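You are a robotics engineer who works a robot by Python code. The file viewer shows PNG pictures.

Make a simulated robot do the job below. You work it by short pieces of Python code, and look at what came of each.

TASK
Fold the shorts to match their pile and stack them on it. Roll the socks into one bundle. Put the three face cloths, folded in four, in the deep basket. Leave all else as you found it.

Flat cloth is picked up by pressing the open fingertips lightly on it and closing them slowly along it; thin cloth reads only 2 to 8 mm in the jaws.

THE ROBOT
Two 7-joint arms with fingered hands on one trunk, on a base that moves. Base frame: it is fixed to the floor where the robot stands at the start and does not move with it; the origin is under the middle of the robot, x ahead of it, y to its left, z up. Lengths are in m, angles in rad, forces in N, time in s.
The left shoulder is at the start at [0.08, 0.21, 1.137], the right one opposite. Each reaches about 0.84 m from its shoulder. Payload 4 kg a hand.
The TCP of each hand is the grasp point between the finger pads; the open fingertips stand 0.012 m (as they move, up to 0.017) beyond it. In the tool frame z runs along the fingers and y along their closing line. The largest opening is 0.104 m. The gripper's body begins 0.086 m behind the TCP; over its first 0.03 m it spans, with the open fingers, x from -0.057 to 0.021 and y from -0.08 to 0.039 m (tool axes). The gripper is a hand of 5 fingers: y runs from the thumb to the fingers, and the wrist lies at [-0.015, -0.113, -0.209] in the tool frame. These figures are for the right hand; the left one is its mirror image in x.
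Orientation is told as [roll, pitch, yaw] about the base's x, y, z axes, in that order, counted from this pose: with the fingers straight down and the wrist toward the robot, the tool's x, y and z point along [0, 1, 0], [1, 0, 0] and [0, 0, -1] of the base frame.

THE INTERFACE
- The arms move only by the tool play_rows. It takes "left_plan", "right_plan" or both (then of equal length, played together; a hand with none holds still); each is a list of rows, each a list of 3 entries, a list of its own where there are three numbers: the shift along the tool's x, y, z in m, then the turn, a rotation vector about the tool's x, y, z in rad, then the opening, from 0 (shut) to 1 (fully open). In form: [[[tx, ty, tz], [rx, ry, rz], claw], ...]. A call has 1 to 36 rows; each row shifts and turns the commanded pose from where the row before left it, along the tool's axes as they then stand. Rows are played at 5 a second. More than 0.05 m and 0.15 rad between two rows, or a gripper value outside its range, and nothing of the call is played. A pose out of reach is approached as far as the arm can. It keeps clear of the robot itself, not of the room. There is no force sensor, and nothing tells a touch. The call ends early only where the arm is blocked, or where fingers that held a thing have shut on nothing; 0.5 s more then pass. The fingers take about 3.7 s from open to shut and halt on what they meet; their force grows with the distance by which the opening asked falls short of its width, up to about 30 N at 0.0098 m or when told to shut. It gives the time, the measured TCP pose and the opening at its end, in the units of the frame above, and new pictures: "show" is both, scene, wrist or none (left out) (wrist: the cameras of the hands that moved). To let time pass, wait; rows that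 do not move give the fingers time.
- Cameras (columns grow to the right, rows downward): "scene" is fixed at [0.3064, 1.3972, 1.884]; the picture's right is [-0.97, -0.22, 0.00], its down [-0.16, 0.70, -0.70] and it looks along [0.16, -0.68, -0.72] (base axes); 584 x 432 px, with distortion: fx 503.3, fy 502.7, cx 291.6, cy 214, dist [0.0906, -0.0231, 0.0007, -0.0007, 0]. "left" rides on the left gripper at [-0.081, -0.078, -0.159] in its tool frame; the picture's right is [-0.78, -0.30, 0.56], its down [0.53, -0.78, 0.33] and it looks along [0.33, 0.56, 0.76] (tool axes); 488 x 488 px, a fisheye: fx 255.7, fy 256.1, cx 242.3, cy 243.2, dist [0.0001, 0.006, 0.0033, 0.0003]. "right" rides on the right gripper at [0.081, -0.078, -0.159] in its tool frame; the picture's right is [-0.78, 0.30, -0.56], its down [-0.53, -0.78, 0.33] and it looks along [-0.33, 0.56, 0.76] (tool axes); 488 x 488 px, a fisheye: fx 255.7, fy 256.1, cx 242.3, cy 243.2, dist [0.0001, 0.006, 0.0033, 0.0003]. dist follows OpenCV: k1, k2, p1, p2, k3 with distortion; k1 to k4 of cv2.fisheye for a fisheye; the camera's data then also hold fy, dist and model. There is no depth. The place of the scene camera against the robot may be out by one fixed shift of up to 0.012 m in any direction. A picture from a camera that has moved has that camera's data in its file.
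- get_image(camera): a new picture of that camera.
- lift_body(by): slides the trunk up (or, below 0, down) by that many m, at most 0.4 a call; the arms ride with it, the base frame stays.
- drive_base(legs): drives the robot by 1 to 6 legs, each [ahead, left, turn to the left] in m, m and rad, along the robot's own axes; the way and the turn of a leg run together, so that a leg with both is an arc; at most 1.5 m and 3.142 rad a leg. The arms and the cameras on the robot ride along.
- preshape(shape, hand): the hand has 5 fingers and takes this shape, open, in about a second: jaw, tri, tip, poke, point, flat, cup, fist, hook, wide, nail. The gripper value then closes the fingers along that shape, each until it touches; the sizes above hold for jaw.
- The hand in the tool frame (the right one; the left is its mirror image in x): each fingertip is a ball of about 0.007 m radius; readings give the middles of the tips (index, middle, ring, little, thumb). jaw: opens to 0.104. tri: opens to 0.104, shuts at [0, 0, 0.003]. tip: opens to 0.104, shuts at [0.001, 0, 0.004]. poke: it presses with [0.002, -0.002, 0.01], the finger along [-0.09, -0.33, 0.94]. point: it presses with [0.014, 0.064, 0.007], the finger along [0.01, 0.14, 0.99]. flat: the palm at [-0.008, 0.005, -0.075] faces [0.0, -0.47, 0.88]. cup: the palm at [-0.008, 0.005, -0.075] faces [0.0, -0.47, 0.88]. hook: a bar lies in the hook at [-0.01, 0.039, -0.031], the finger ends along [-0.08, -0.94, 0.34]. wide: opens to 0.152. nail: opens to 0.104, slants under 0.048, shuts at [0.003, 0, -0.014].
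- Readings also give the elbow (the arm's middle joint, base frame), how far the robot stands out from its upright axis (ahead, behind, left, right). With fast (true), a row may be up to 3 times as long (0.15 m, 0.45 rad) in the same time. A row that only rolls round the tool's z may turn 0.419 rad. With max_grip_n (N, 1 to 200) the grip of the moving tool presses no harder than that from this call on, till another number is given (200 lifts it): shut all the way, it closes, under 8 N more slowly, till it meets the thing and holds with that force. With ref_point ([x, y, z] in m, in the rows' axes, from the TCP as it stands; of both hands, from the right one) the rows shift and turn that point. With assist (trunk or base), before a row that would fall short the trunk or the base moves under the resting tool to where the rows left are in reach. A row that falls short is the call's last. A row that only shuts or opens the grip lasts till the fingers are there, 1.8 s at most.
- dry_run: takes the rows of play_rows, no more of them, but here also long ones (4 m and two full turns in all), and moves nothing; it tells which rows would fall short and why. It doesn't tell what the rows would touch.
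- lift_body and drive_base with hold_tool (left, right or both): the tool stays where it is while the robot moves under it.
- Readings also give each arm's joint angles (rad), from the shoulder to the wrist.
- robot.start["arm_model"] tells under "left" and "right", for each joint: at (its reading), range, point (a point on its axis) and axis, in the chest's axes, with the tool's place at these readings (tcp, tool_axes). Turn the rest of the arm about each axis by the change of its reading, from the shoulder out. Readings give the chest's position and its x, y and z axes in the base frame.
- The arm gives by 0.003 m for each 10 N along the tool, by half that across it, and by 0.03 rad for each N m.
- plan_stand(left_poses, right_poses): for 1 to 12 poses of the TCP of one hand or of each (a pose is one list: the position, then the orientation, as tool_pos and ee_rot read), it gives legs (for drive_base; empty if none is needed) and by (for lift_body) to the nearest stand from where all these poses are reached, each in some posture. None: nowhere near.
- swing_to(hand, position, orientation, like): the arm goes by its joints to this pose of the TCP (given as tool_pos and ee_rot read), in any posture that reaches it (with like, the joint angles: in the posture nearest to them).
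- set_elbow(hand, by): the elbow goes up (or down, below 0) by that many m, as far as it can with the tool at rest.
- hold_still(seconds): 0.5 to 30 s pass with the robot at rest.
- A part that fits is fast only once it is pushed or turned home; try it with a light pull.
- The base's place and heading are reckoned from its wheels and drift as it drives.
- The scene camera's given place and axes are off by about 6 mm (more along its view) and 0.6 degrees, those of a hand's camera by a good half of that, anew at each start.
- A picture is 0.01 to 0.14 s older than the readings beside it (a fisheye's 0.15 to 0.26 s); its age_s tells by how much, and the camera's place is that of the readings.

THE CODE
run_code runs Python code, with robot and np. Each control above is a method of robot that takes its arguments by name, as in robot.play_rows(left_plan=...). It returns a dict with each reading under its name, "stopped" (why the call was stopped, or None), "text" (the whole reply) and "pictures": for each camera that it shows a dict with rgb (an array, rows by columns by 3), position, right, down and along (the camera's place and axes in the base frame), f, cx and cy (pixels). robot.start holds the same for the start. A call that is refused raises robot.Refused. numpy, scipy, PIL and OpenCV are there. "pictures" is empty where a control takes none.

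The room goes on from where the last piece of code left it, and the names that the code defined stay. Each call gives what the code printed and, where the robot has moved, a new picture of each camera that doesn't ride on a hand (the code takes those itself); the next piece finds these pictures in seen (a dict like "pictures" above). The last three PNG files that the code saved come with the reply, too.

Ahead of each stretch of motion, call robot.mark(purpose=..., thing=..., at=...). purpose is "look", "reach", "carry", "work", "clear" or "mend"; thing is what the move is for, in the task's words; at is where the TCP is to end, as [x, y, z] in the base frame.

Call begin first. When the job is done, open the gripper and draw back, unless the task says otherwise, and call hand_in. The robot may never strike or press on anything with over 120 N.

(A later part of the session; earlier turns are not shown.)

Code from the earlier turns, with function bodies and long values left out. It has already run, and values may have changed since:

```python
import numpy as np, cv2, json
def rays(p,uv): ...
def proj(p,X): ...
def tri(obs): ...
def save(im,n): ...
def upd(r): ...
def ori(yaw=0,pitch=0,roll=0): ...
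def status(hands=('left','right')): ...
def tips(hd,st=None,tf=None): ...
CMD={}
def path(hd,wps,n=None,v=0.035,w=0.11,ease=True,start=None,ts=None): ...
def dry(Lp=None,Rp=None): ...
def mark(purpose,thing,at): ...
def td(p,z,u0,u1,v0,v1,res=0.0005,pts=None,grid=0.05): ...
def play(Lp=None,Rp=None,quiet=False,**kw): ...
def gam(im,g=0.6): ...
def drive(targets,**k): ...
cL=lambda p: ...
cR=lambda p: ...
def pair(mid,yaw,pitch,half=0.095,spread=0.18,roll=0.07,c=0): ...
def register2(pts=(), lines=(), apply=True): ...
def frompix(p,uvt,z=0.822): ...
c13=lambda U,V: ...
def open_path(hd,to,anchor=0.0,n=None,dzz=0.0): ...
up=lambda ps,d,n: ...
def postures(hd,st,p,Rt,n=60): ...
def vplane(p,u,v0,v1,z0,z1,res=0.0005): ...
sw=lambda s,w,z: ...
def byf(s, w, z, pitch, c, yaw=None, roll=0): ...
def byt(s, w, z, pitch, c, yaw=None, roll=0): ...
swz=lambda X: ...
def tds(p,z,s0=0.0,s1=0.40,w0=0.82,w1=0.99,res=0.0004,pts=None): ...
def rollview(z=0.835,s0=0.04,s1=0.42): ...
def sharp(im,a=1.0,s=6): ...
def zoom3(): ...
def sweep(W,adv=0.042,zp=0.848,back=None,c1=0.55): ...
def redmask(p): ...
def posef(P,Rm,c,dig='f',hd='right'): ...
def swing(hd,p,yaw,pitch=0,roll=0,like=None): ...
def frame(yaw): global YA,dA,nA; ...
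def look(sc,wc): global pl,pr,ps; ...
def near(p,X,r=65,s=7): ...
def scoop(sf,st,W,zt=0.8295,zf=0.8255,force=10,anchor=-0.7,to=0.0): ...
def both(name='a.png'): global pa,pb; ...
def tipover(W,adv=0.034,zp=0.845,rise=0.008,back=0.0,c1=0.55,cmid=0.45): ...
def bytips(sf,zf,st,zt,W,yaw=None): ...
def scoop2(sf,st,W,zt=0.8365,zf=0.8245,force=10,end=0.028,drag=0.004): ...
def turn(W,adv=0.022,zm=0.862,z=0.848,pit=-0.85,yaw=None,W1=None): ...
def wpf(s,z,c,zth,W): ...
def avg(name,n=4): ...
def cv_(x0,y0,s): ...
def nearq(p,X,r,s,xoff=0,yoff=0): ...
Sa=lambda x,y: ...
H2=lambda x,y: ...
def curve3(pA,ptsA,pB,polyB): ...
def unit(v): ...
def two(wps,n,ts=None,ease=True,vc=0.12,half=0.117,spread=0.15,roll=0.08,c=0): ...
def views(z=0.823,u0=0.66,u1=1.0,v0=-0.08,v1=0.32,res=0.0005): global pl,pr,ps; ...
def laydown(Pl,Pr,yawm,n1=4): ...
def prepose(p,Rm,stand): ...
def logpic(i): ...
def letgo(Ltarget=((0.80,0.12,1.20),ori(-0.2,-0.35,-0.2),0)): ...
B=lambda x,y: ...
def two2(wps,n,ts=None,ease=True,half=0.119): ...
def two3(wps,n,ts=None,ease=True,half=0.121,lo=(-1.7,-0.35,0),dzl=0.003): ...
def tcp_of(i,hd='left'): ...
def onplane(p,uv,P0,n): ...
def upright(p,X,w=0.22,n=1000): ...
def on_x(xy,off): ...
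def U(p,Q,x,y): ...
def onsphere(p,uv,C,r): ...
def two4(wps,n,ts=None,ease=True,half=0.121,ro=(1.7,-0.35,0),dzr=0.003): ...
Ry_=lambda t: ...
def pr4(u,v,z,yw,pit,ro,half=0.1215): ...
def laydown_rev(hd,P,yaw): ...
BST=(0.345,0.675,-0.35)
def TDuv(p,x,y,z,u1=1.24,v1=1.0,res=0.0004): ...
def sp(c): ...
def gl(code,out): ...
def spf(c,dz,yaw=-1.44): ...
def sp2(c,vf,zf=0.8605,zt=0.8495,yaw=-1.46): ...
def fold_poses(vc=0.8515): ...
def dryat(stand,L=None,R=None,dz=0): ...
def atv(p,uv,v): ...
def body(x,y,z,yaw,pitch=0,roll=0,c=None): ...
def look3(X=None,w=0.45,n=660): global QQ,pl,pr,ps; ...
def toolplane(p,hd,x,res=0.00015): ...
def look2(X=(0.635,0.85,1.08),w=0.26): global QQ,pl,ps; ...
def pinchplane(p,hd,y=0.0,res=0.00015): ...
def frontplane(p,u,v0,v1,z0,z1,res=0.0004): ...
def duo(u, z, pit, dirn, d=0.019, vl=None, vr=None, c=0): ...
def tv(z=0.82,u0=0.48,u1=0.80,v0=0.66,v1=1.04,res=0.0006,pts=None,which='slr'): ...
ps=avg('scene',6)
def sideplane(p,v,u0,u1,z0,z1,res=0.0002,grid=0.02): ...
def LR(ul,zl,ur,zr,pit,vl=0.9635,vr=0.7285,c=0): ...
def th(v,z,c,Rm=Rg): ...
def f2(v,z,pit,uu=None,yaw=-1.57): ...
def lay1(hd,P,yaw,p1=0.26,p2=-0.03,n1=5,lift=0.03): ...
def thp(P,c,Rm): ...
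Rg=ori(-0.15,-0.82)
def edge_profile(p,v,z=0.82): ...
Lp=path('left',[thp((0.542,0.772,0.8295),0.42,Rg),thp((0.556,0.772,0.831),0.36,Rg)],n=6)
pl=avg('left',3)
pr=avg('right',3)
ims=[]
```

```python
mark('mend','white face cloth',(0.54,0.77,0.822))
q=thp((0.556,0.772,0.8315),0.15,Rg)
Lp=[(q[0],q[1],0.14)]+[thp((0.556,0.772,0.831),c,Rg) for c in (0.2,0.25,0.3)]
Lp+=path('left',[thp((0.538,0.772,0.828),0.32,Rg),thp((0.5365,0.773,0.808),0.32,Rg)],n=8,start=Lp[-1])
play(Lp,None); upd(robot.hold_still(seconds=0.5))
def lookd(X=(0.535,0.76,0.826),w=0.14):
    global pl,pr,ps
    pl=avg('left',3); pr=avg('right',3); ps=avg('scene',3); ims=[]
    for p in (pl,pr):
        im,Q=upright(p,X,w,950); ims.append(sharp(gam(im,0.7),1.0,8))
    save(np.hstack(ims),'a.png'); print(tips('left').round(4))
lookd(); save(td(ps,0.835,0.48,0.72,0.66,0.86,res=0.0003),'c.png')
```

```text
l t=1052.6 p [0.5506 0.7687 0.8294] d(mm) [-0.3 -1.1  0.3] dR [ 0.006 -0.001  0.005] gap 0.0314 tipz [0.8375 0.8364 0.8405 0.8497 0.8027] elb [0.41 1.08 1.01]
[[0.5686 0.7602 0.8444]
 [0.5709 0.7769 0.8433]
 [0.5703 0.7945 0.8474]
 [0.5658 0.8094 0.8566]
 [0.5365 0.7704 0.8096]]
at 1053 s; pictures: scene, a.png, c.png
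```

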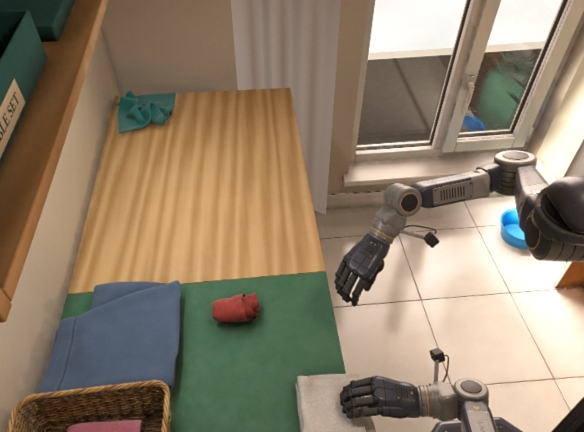

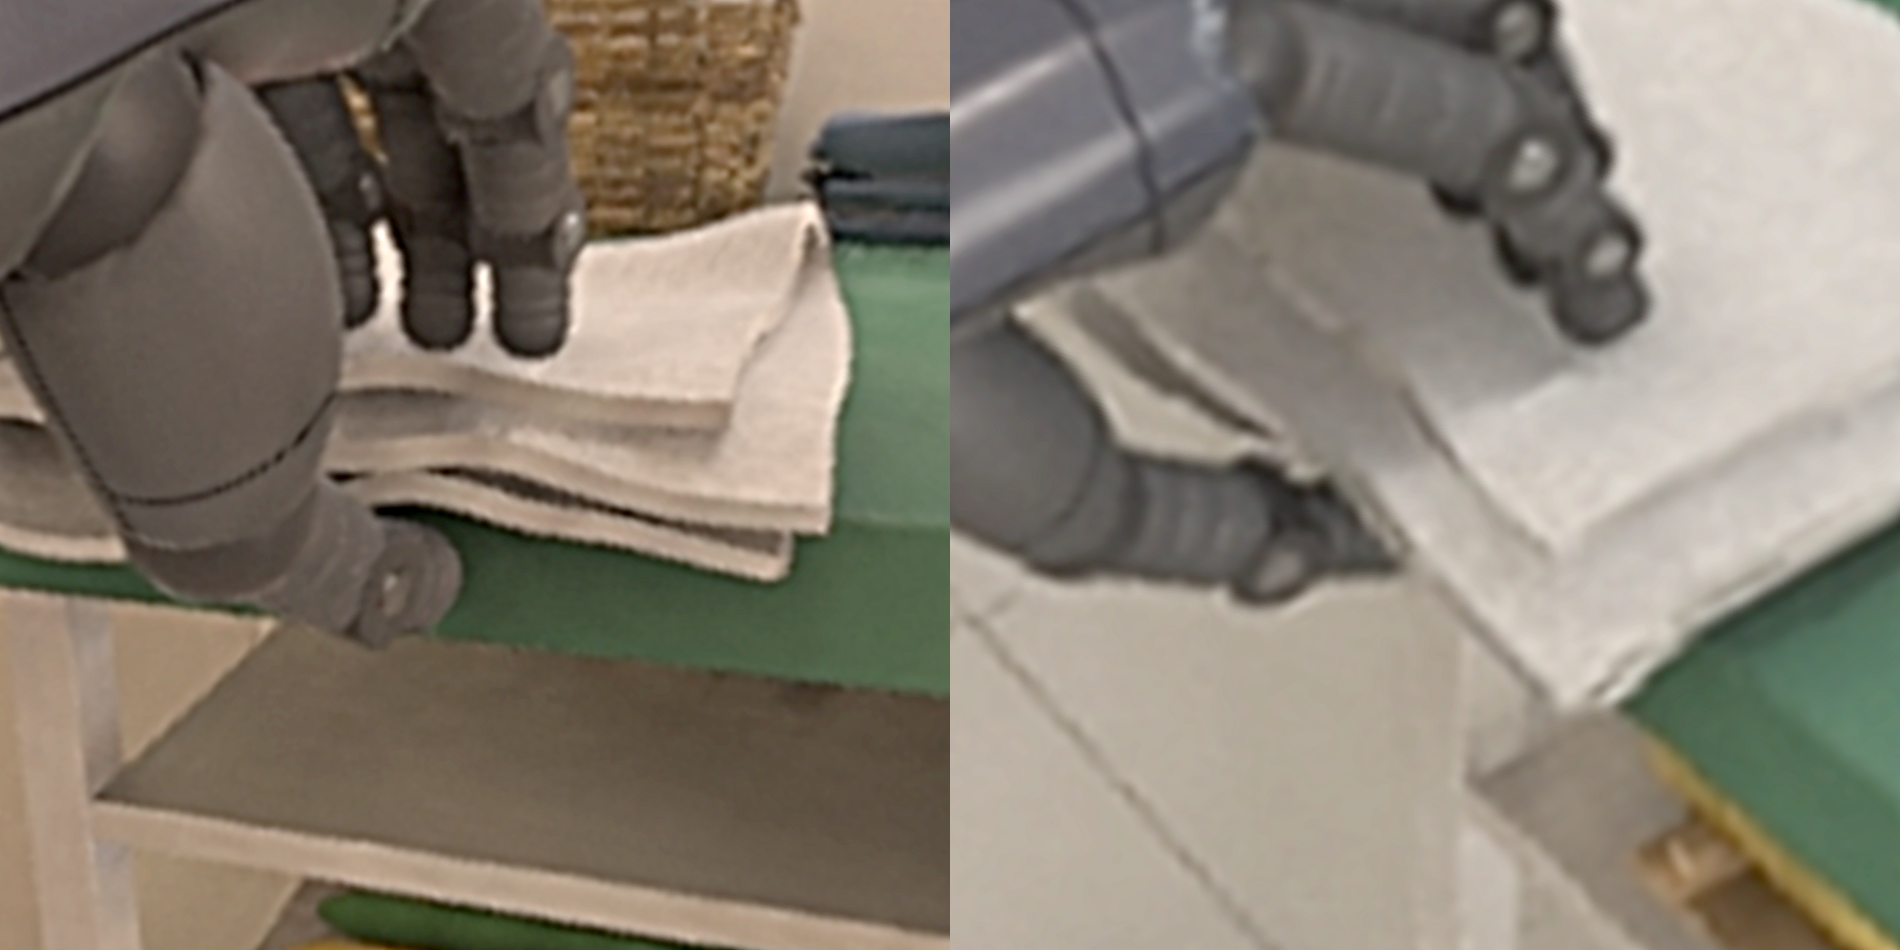

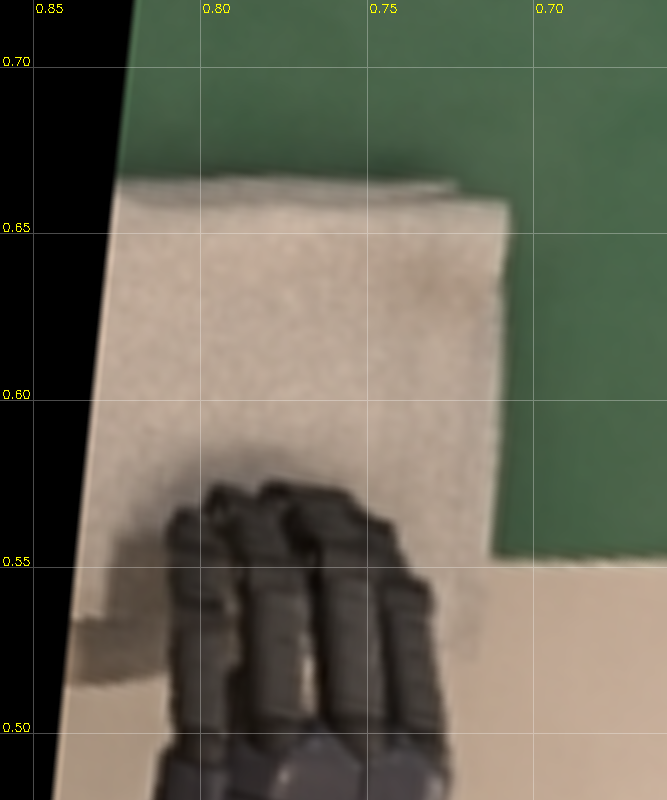

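```python
def fip(P,c,Rm): return posef(np.array(P),Rm,c,'f','left')
Lp=path('left',[fip((0.574,0.7615,0.843),0.38,Rg),fip((0.574,0.7615,0.8372),0.38,Rg)],n=5)
play(Lp,None); print(tips('left').round(4))
Lp=path('left',[fip((0.557,0.7615,0.8372),0.38,Rg)],n=8)
play(Lp,None); lookd(); save(td(ps,0.835,0.48,0.72,0.66,0.86,res=0.0003),'c.png')
```

```text
l t=1054.5 p [0.5532 0.7696 0.8219] d(mm) [-0.8 -1.   1.5] dR [ 0.005 -0.005  0.005] gap 0.0383 tipz [0.8322 0.8317 0.8356 0.8452 0.793 ] elb [0.41 1.08 1.01]
[[0.5732 0.7604 0.8392]
 [0.576  0.7774 0.8387]
 [0.5759 0.7937 0.8426]
 [0.571  0.8105 0.8522]
 [0.5376 0.7733 0.8   ]]
l t=1056.6 p [0.538  0.7699 0.8221] d(mm) [ 1.  -0.7  1.7] dR [ 0.005 -0.005  0.008] gap 0.0386 tipz [0.8319 0.8319 0.8347 0.8454 0.7932] elb [0.41 1.07 1.  ]
[[0.5579 0.7617 0.8389]
 [0.5608 0.7777 0.8389]
 [0.5606 0.7943 0.8417]
 [0.5556 0.8108 0.8524]
 [0.5224 0.7735 0.8002]]
at 1057 s; pictures: scene, a.png, c.png
```

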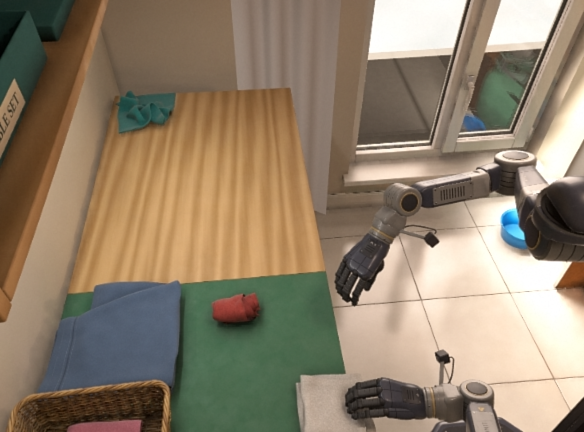

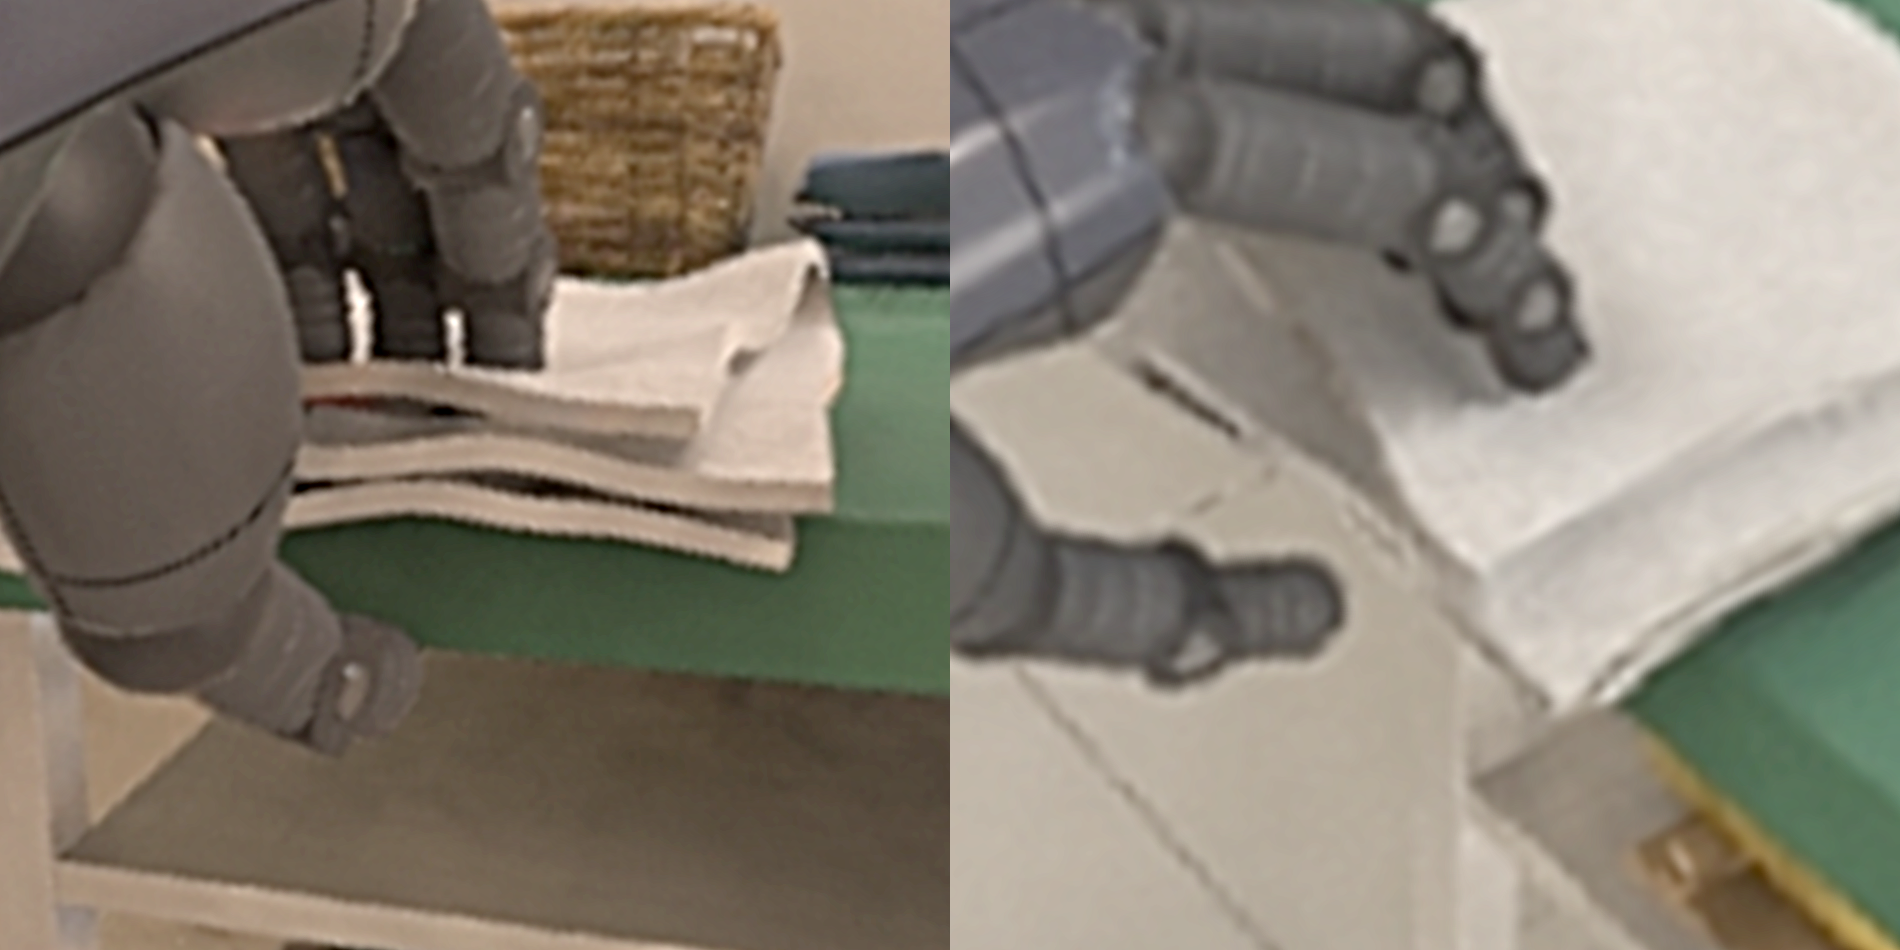

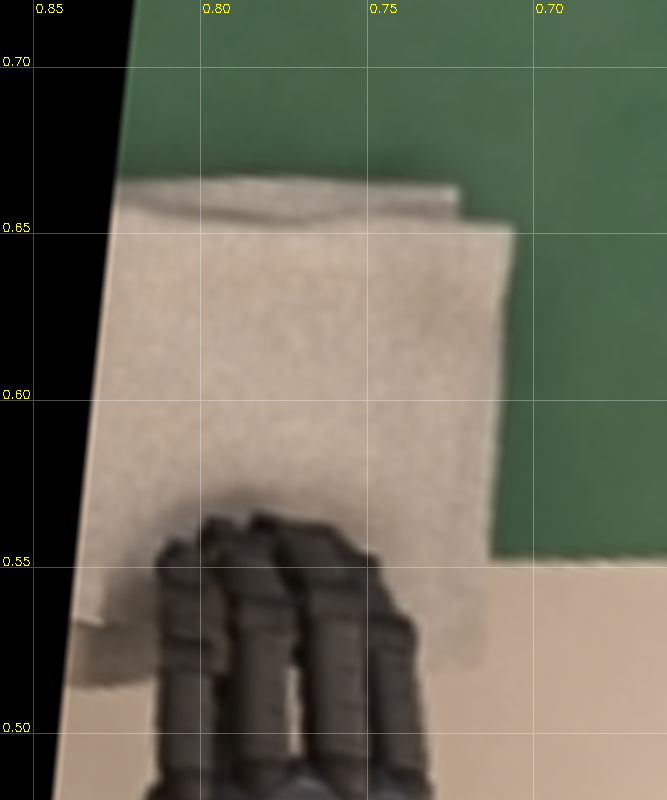

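```python
off=np.array([-0.0005,-0.001,0.001]); vv=0.742
Lp=path('left',[thp((0.523,0.768,0.801),0.47,Rg),thp((0.530,vv+0.003,0.799),0.5,Rg),thp((0.5395,vv,0.802),0.47,Rg)],n=9)
Lp2=[thp((0.5397,vv,0.802+0.0205*min(1,i/8)),max(0.47-0.04*i,0.12),Rg) for i in range(1,10)]
Lp2+=[(Lp2[-1][0],Rg,c) for c in (0.07,0.03,0,0,0)]
print([round(float((p+R_@np.array([-0.006,0.007+0.052*max(c,0.1),0.004]))[2]),4) for p,R_,c in Lp+Lp2])
if dry(Lp+Lp2,None):
    play(Lp+Lp2,None,max_grip_n=12); upd(robot.hold_still(seconds=0.5)); status(['left']); lookd((0.54,0.745,0.826),0.12)
```

```text
[0.8391, 0.8442, 0.8461, 0.8462, 0.8461, 0.8462, 0.8462, 0.8468, 0.847, 0.8465, 0.8461, 0.8456, 0.8451, 0.8446, 0.8441, 0.8437, 0.8432, 0.8409, 0.8401, 0.8401, 0.8401, 0.8401, 0.8401]
DRY: every row is in reach
l t=1061.3 p [0.5478 0.7408 0.8343] d(mm) [ 0.2 -1.   0.3] dR [ 0.006 -0.001  0.005] gap 0.0182 tipz [0.8356 0.8374 0.8362 0.8455 0.8174] elb [0.41 1.05 1.01]
t 1061.9 stopped None base [ 0.0878  0.8554 -0.0106  1.185 ]
  left [0.5477 0.7409 0.8343] rpy [ 0.009 -0.82  -0.152] gap 0.0182 elbow [0.41 1.05 1.01] q [-0.12  0.92 -2.    1.43 -0.51 -1.65  2.01]
[[0.5594 0.733  0.8426]
 [0.5622 0.7494 0.8444]
 [0.5603 0.7668 0.8432]
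 [0.5541 0.7829 0.8525]
 [0.5417 0.7409 0.8244]]
at 1063 s; pictures: scene, a.png
```

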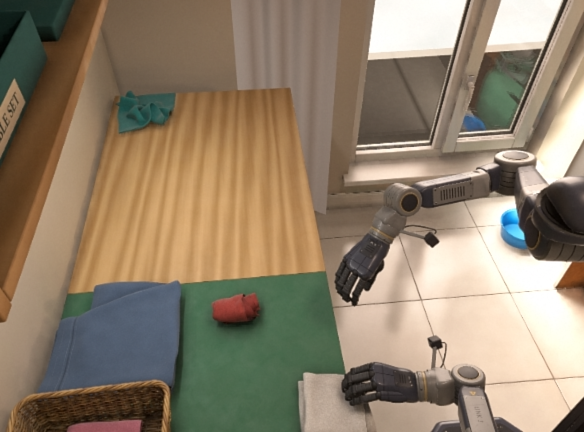

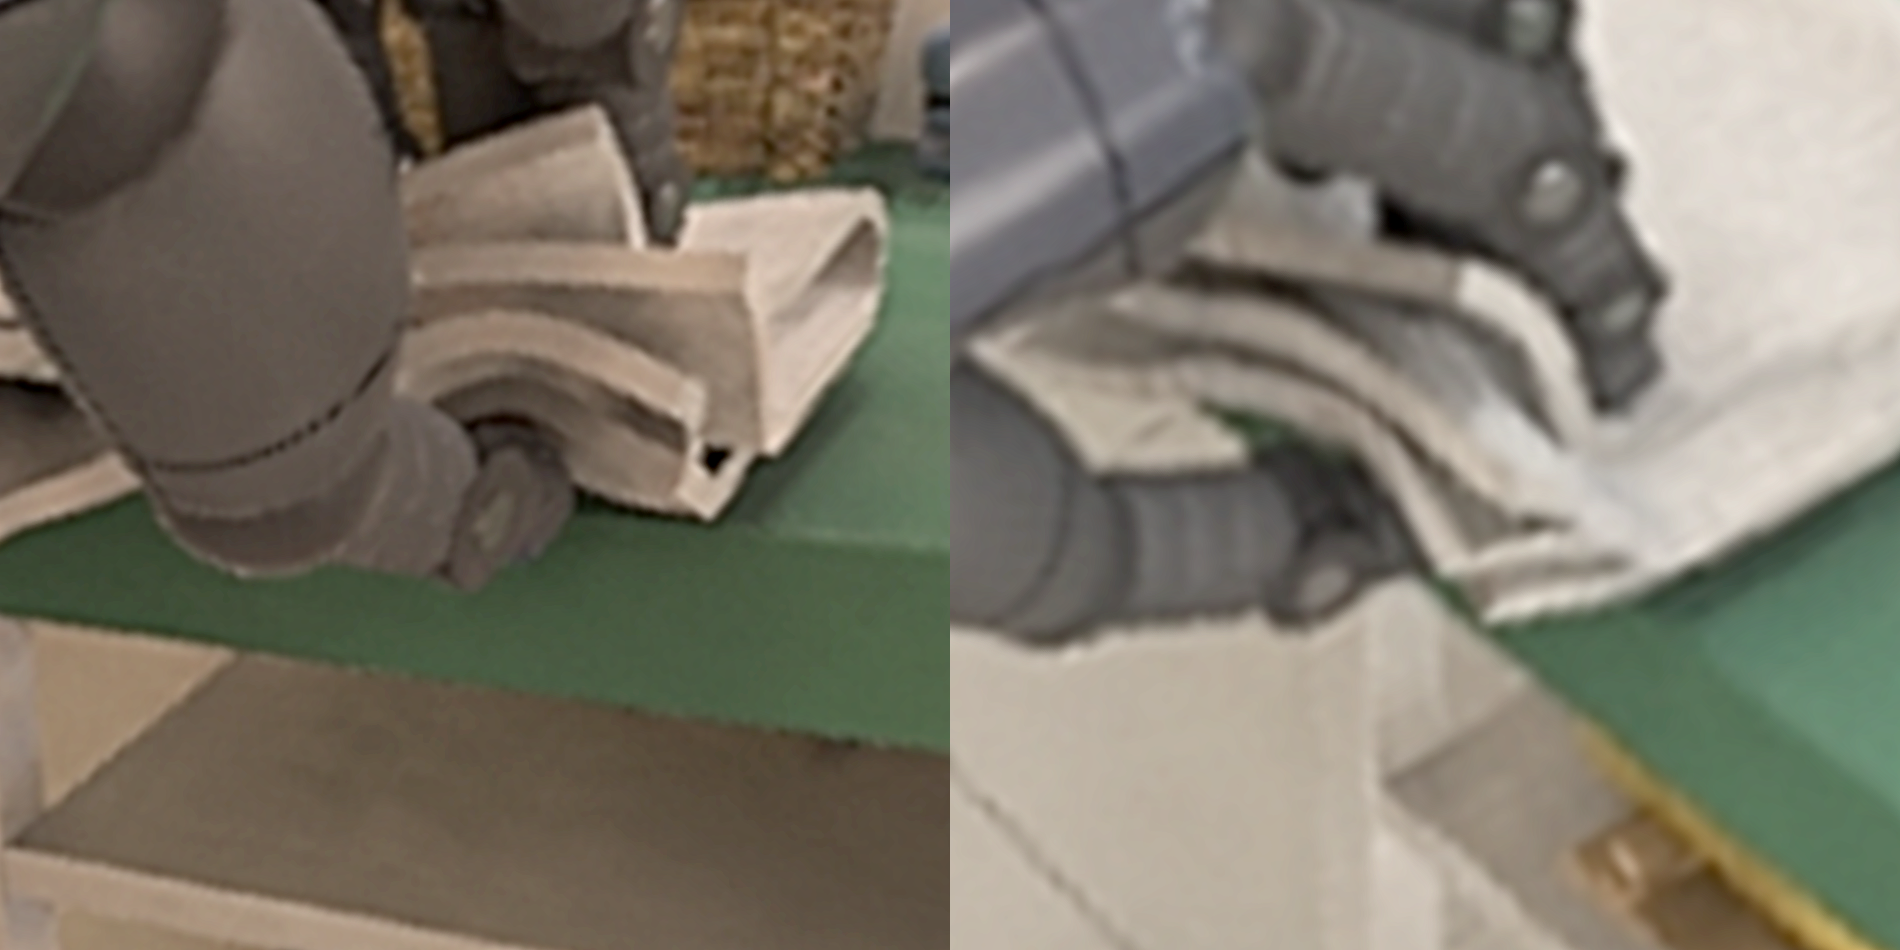

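```python
p,Rm=CMD['left']
Lp=path('left',[(p+[-0.018,0,0.0],Rm,0)],n=6)
play(Lp,None)
T=tips('left')[4].copy(); print(T)
Lp=[(CMD['left'][0],Rg,0.2)]+path('left',[thp((T[0]-0.001,T[1],0.815),0.36,Rg),thp((T[0]-0.002,T[1]+0.01,0.795),0.58,Rg),thp((T[0]-0.002,0.775,0.780),0.76,Rg)],n=13,start=(CMD['left'][0],Rg,0.2),ease=False,ts=[0.3,0.65,1])
print([round(float((p+R_@np.array([-0.006,0.007+0.052*max(c,0.1),0.004]))[2]),4) for p,R_,c in Lp])
if dry(Lp,None):
    play(Lp,None); upd(robot.hold_still(seconds=0.5)); lookd((0.53,0.765,0.815),0.15); save(td(ps,0.835,0.48,0.72,0.66,0.86,res=0.0003),'c.png')
```

```text
l t=1066.5 p [0.5293 0.7404 0.8337] d(mm) [-0.3 -1.5 -0.3] dR [ 0.006 -0.001  0.005] gap 0.0182 tipz [0.835  0.8368 0.8356 0.8449 0.8168] elb [0.41 1.05 1.  ]
[0.5233 0.7404 0.8238]
[0.844, 0.8465, 0.8485, 0.8502, 0.8518, 0.8524, 0.8515, 0.8499, 0.8486, 0.8481, 0.8476, 0.8473, 0.8471, 0.8471]
DRY: every row is in reach
l t=1069.9 p [0.5514 0.7699 0.8153] d(mm) [-0.3 -1.6 -0.5] dR [ 0.006 -0.001  0.005] gap 0.0775 tipz [0.8389 0.8396 0.8424 0.8539 0.7713] elb [0.41 1.08 1.01]
[[0.5839 0.7592 0.8463]
 [0.587  0.7751 0.847 ]
 [0.5875 0.7924 0.8498]
 [0.5795 0.8097 0.8613]
 [0.5204 0.7753 0.7788]]
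at 1071 s; pictures: scene, a.png, c.png
```

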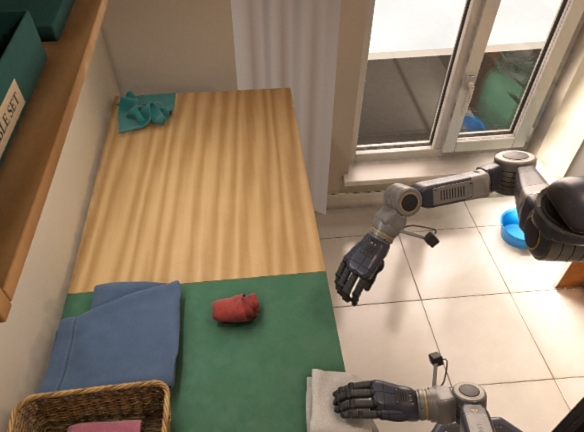

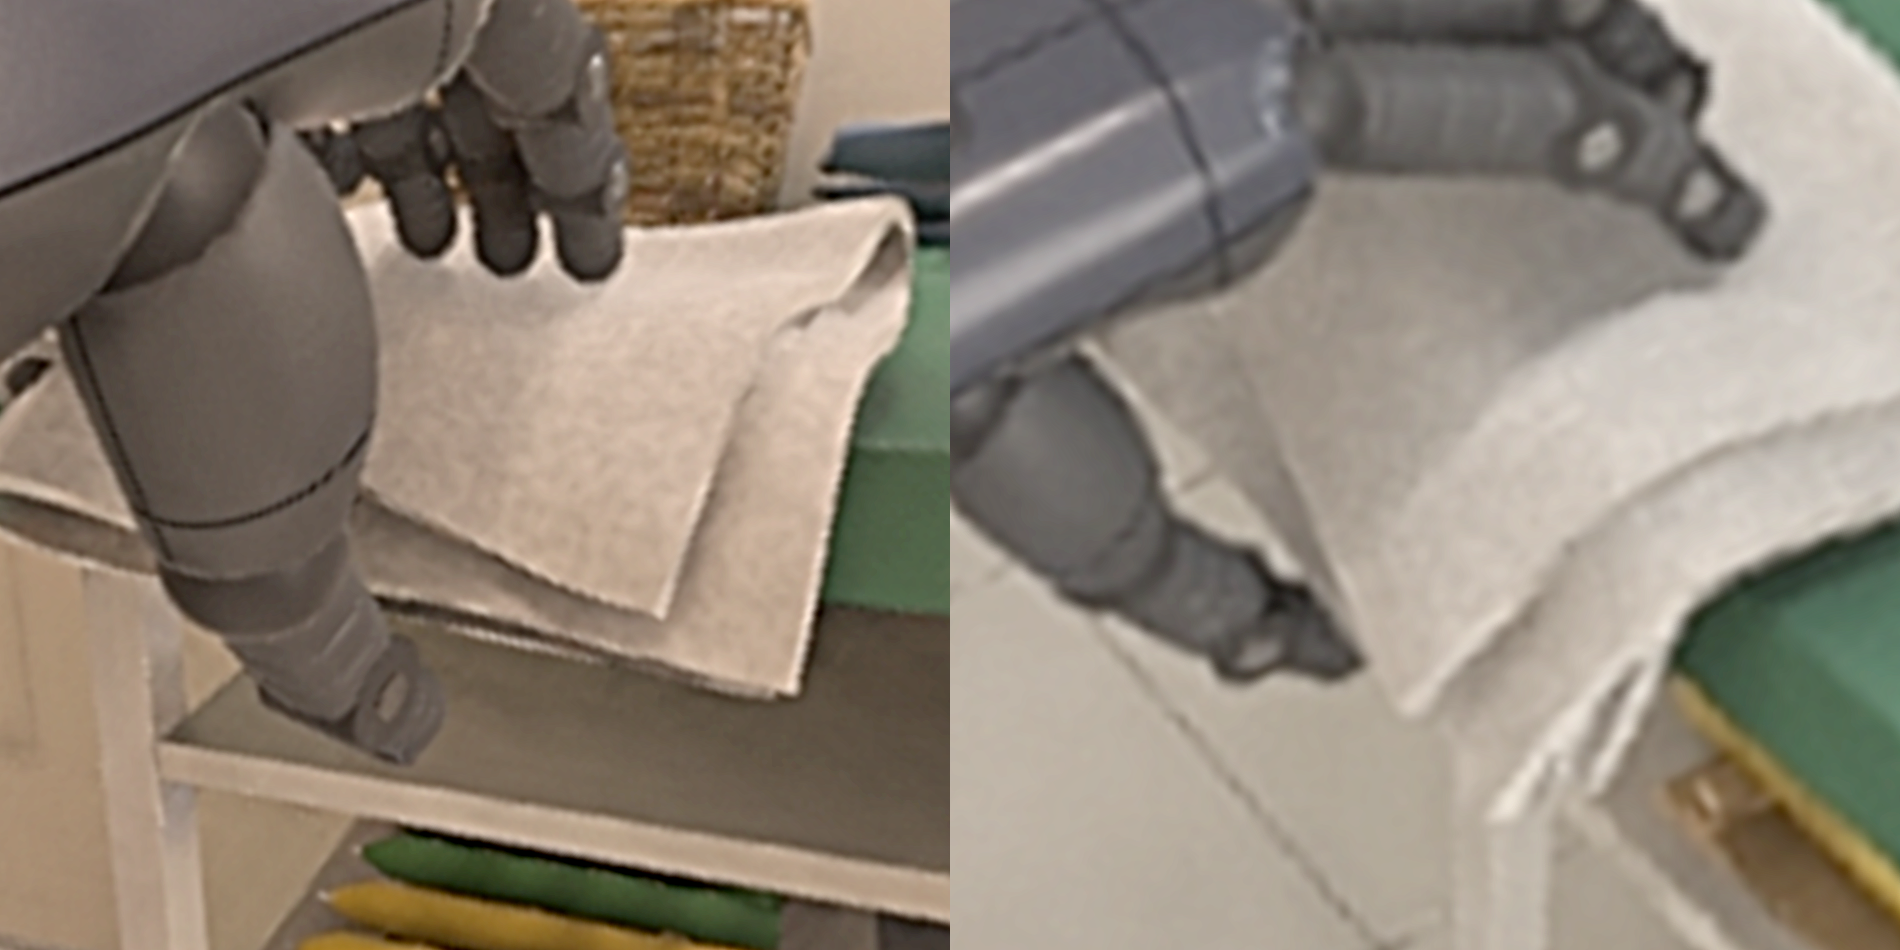

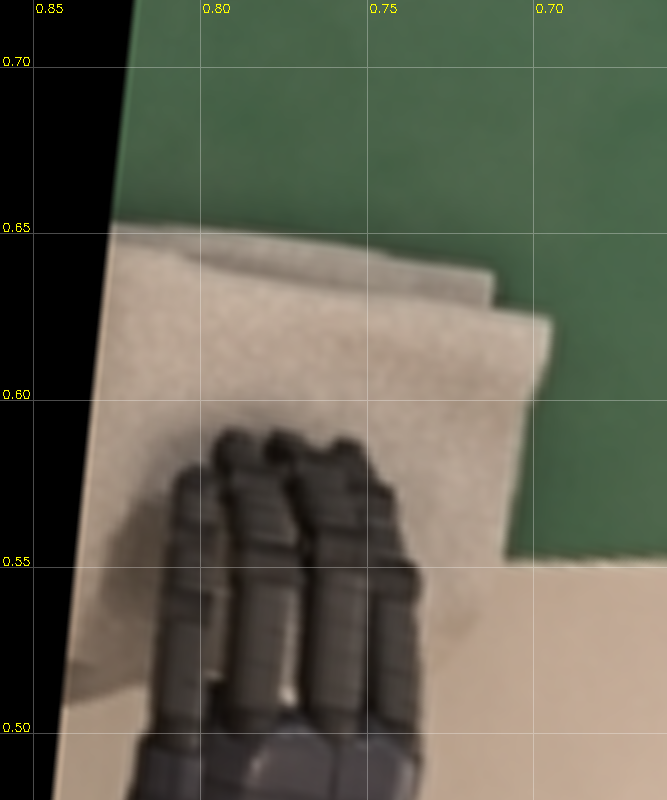

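```python
iml,Ql=upright(pl,(0.53,0.765,0.815),0.15,950); imr,Qr=upright(pr,(0.53,0.765,0.815),0.15,950)
print('top outer corner',tri([(pl,U(pl,Ql,663,615)),(pr,U(pr,Qr,462,713))]))
print('inner corner',tri([(pl,U(pl,Ql,797,692)),(pr,U(pr,Qr,548,820))]))
print('top outer edge'); curve3(pl,[U(pl,Ql,x,y) for x,y in[(560,585),(460,530),(370,490)]],pr,[U(pr,Qr,x,y) for x,y in[(462,713),(400,610),(340,490),(290,390),(265,320)]])
print('inner edge'); curve3(pl,[U(pl,Ql,x,y) for x,y in[(480,610),(380,592),(120,520),(20,495)]],pr,[U(pr,Qr,x,y) for x,y in[(395,605),(340,560),(290,505),(220,430),(140,345),(60,260)]])
for x,y in[(380,615),(150,575),(60,550),(5,525)]:
    d=rays(pl,U(pl,Ql,x,y))[0]; print([ (pl['position']+d*(u_-pl['position'][0])/d[0]).round(3).tolist() for u_ in(0.51,0.52,0.53)])
```

```text
top outer corner (array([0.5031, 0.7315, 0.8064]), [0.0, 0.0])
inner corner (array([0.506 , 0.7142, 0.7967]), [0.0001, 0.0001])
top outer edge
[0.5056 0.7456 0.808 ] 0.0001 37
[0.5073 0.7602 0.8137] 0.0 81
[0.51   0.7745 0.8173] 0.0002 119
inner edge
[0.5104 0.7589 0.8014] 0.0017 0
[0.509  0.773  0.8024] 0.0 30
[0.5062 0.8141 0.8103] 0.0001 123
[0.5052 0.8309 0.813 ] 0.0001 157
[[0.51, 0.774, 0.798], [0.52, 0.778, 0.794], [0.53, 0.782, 0.789]]
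[[0.51, 0.812, 0.8], [0.52, 0.819, 0.796], [0.53, 0.826, 0.791]]
[[0.51, 0.829, 0.803], [0.52, 0.837, 0.798], [0.53, 0.845, 0.794]]
[[0.51, 0.839, 0.806], [0.52, 0.848, 0.802], [0.53, 0.856, 0.798]]
at 1071 s; pictures: none, as the robot has not moved
```

```python
Rg2=ori(-0.15,-1.0)
Lp=path('left',[thp((0.533,0.780,0.780),0.68,Rg2)],n=6)
N=15
Lp2=[thp((0.533-0.001*i/N,0.780,0.780+0.044*min(1,i/13)),max(0.68-0.04*i,0.16),Rg2) for i in range(1,14)]
Lp2+=[(Lp2[-1][0],Rg2,c) for c in (0.12,0.08,0.04,0,0,0)]
print([round(float((p+R_@np.array([-0.006,0.007+0.052*max(c,0.16),0.004]))[2]),4) for p,R_,c in Lp+Lp2])
if dry(Lp+Lp2,None):
    mark('reach','white face cloth',Lp2[-1][0])
    play(Lp+Lp2,None,max_grip_n=12); upd(robot.hold_still(seconds=0.5)); status(['left']); lookd((0.53,0.775,0.83),0.16)
```

```text
[0.8475, 0.8483, 0.8491, 0.8498, 0.8504, 0.8506, 0.8505, 0.8504, 0.8502, 0.8501, 0.85, 0.8499, 0.8498, 0.8497, 0.8495, 0.8494, 0.8493, 0.8492, 0.8491, 0.8491, 0.8491, 0.8491, 0.8491, 0.8491, 0.8491]
DRY: every row is in reach
l t=1076.5 p [0.5385 0.7792 0.8383] d(mm) [-0.4 -0.8 -0.1] dR [ 0.002 -0.     0.001] gap 0.0119 tipz [0.8413 0.8405 0.8399 0.8472 0.8243] elb [0.39 1.09 0.98]
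t 1077.0 stopped None base [ 0.0878  0.8554 -0.0106  1.1847]
  left [0.5384 0.7791 0.8383] rpy [ 0.003 -1.    -0.154] gap 0.0109 elbow [0.39 1.09 0.98] q [ 0.04  0.81 -2.12  1.44 -0.81 -1.72  2.05]
[[0.5477 0.7712 0.8474]
 [0.5516 0.788  0.8475]
 [0.5467 0.8056 0.8461]
 [0.5397 0.8214 0.8534]
 [0.5357 0.779  0.8299]]
at 1077 s; pictures: scene, a.png
```

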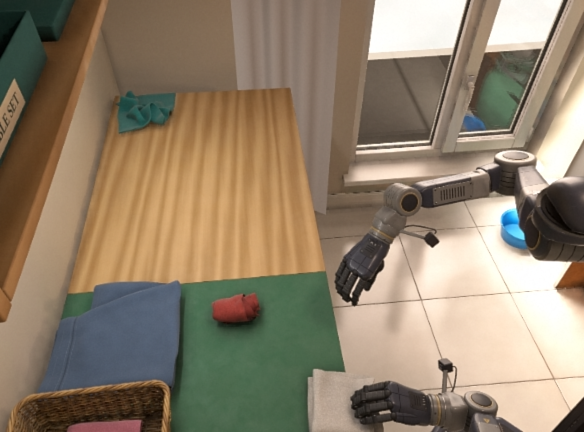

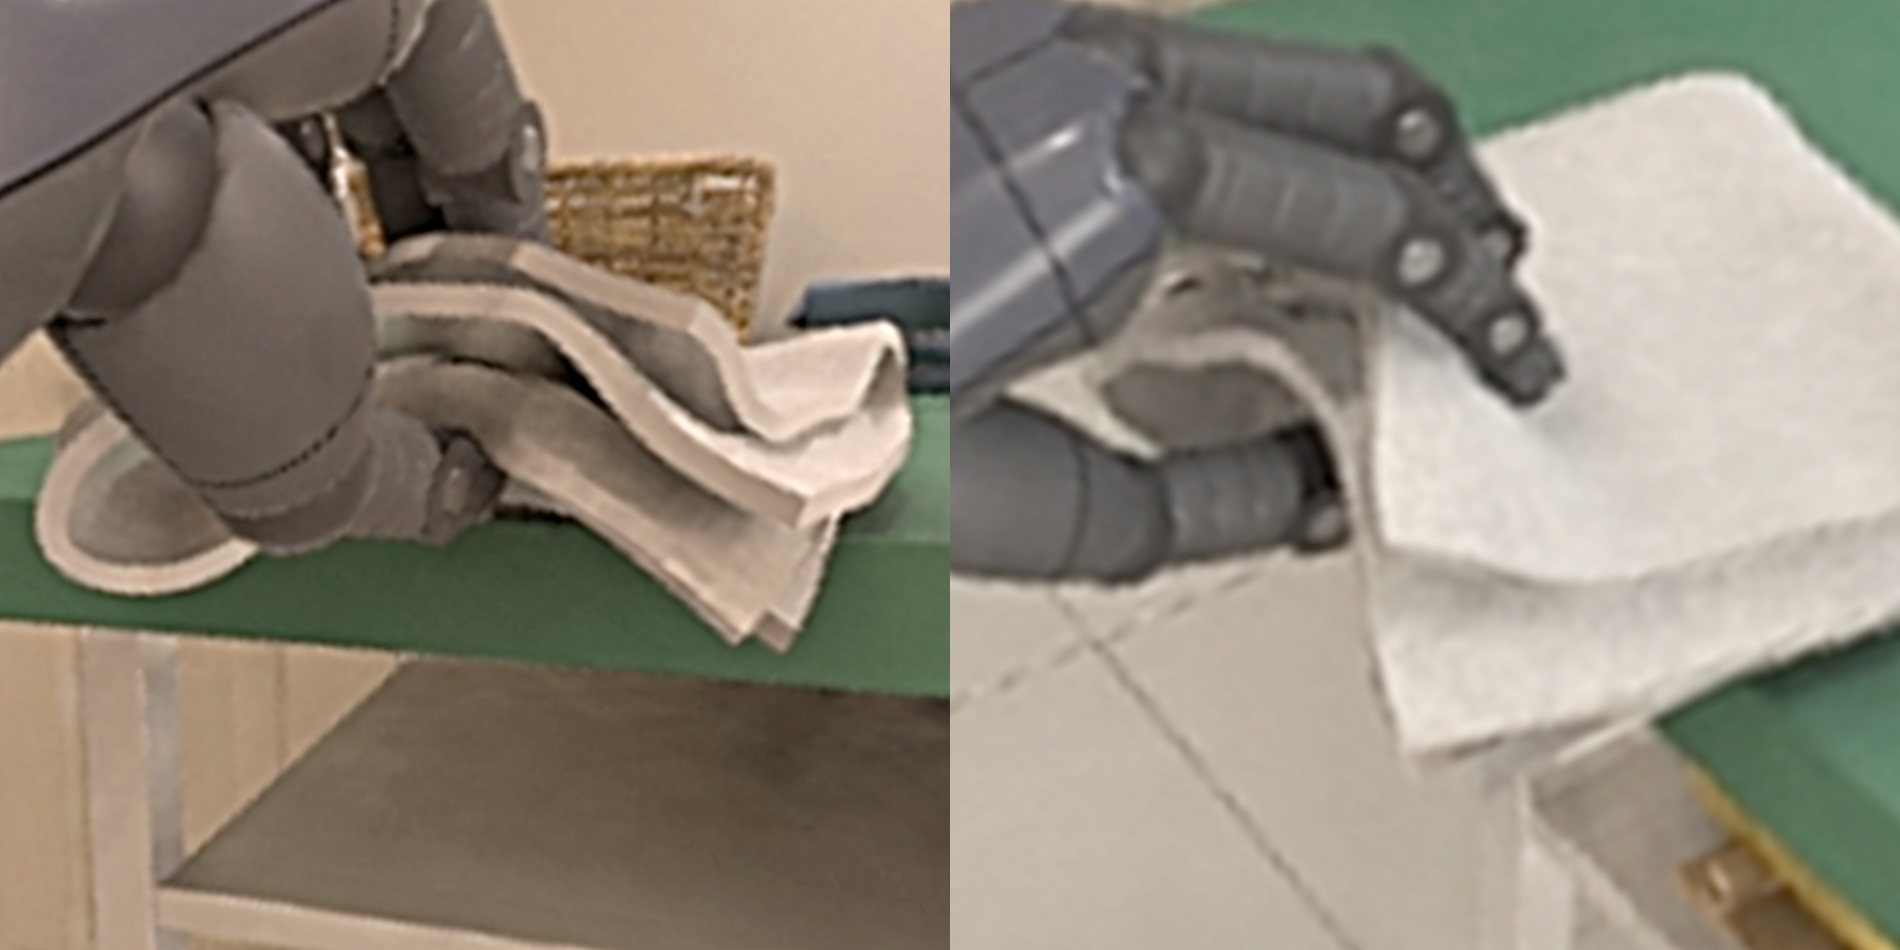

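```python
Lp=path('left',[((0.552,0.777,0.878),ori(-0.15,-0.8),0),((0.585,0.773,0.922),ori(-0.15,-0.55),0)],n=10)
if dry(Lp,None):
    mark('carry','white face cloth',Lp[-1][0]); play(Lp,None); upd(robot.hold_still(seconds=0.5)); lookd((0.60,0.775,0.885),0.22)
```

```text
DRY: every row is in reach
l t=1079.5 p [0.5842 0.7712 0.9216] d(mm) [-0.8 -1.8 -0.4] dR [ 0.003 -0.003  0.003] gap 0.0099 tipz [0.9183 0.9192 0.9179 0.9305 0.9081] elb [0.42 1.11 1.03]
[[0.5966 0.7635 0.9257]
 [0.5986 0.7809 0.9266]
 [0.5946 0.7977 0.9252]
 [0.5921 0.8137 0.9378]
 [0.5775 0.7712 0.9154]]
at 1080 s; pictures: scene, a.png
```

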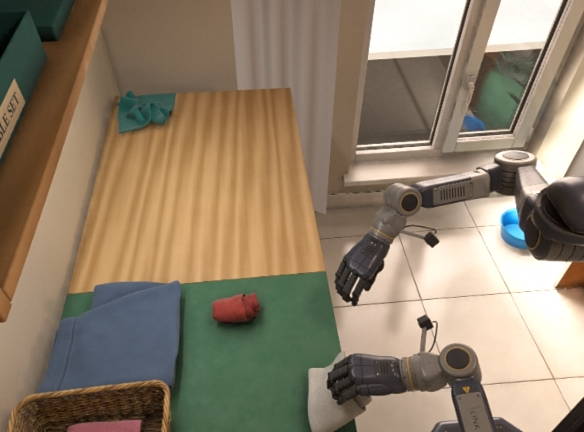

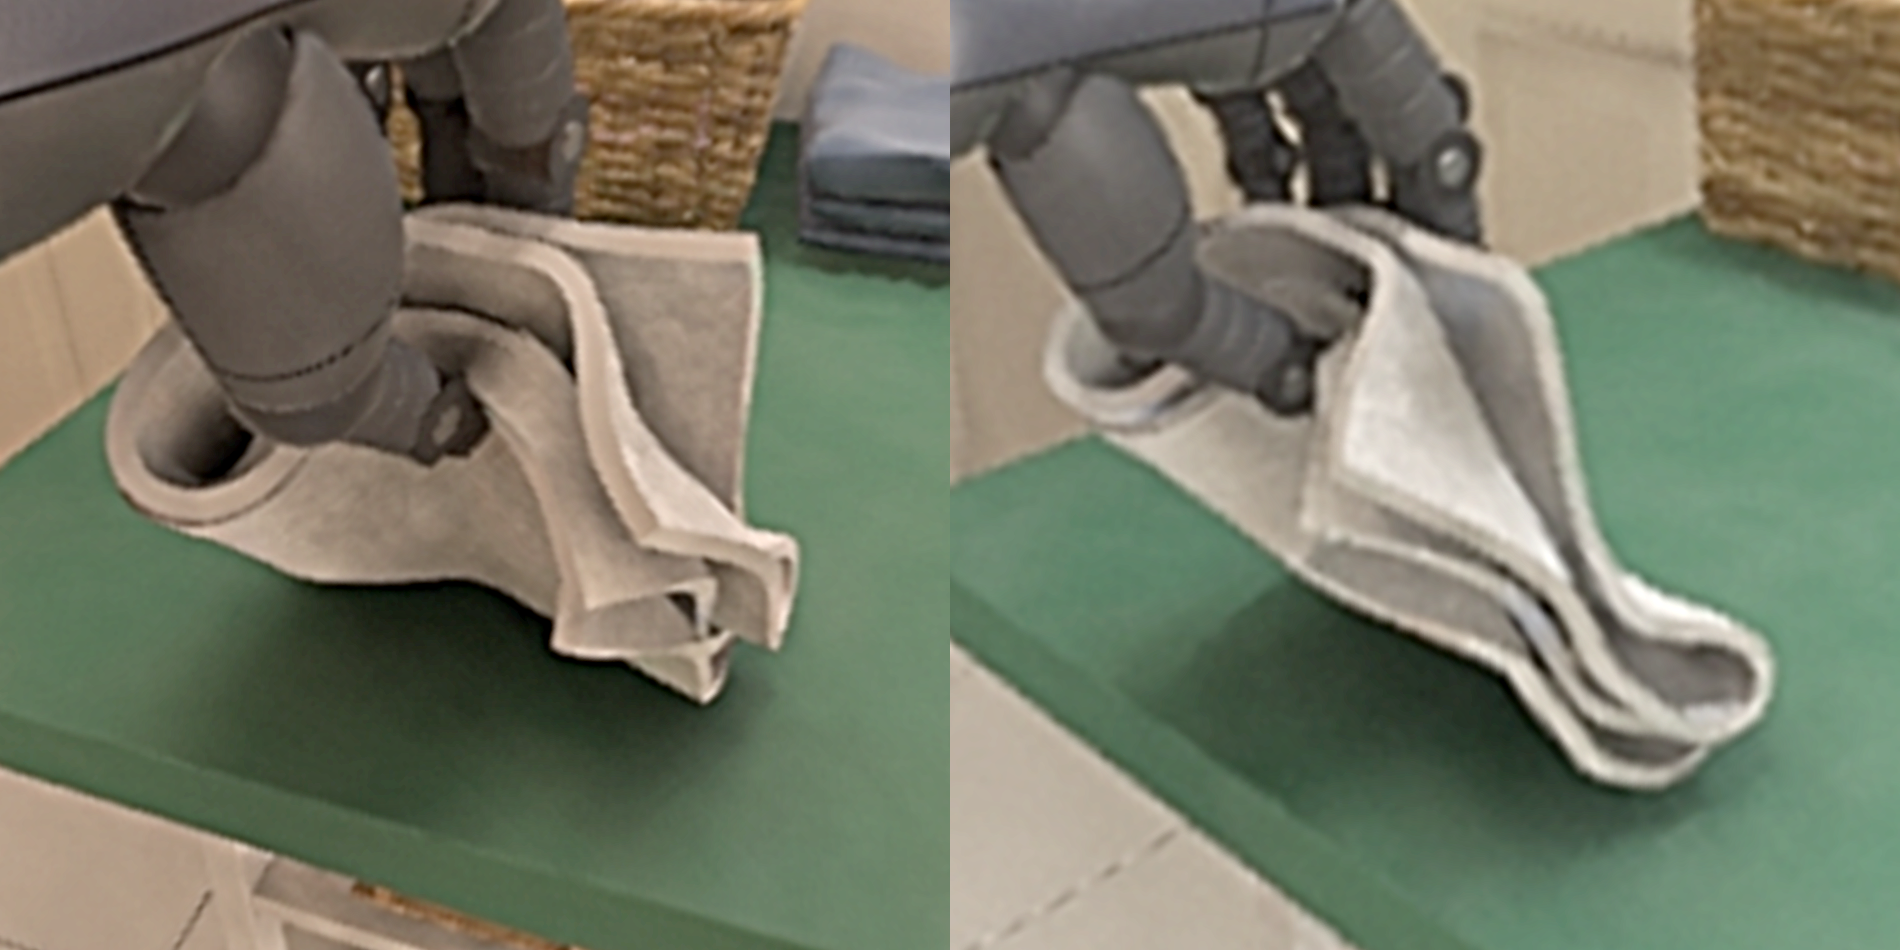

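```python
Lp=path('left',[((0.615,0.78,0.965),ori(-0.1,-0.35),0),((0.63,0.90,1.085),ori(0.0,-0.15),0)],n=14)
Rp=path('right',[((0.56,0.64,1.10),ori(0.9,0.0),0.5)],n=14)
if dry(Lp,Rp):
    mark('carry','white face cloth',(0.985,0.85,1.08)); play(Lp,Rp)
    drive([BST]); status(); look3(CMD['left'][0]+[0,0,-0.04],0.26)
```

```text
DRY: every row is in reach
l t=1083.2 p [0.6292 0.8986 1.0851] d(mm) [-0.8 -1.4  0.1] dR [ 0.005 -0.004  0.004] gap 0.0092 tipz [1.0752 1.0773 1.0784 1.092  1.0741] elb [0.44 1.17 1.13]
r t=1083.2 p [0.5582 0.6375 1.0995] d(mm) [-1.8 -2.5 -0.5] dR [ 0.012 -0.001  0.009] gap 0.0508 tipz [1.0888 1.088  1.0919 1.1047 1.0889] elb [0.26 0.36 1.23]
t 1086.7 stopped None base [ 0.3385  0.6818 -0.3406  1.1852]
  left [0.8671 0.5422 1.0842] rpy [ 0.005 -0.147 -0.33 ] gap 0.0076 elbow [0.78 0.86 1.13] q [ 0.31  1.4  -1.07  1.72  0.67 -1.78  1.04]
  right [0.715  0.3188 1.0985] rpy [ 0.009 -0.01   0.577] gap 0.0508 elbow [0.35 0.16 1.21] q [ 1.14  1.67 -1.21  1.68  1.93 -1.3  -0.32]
at 1087 s; pictures: scene, b.png, a.png
```

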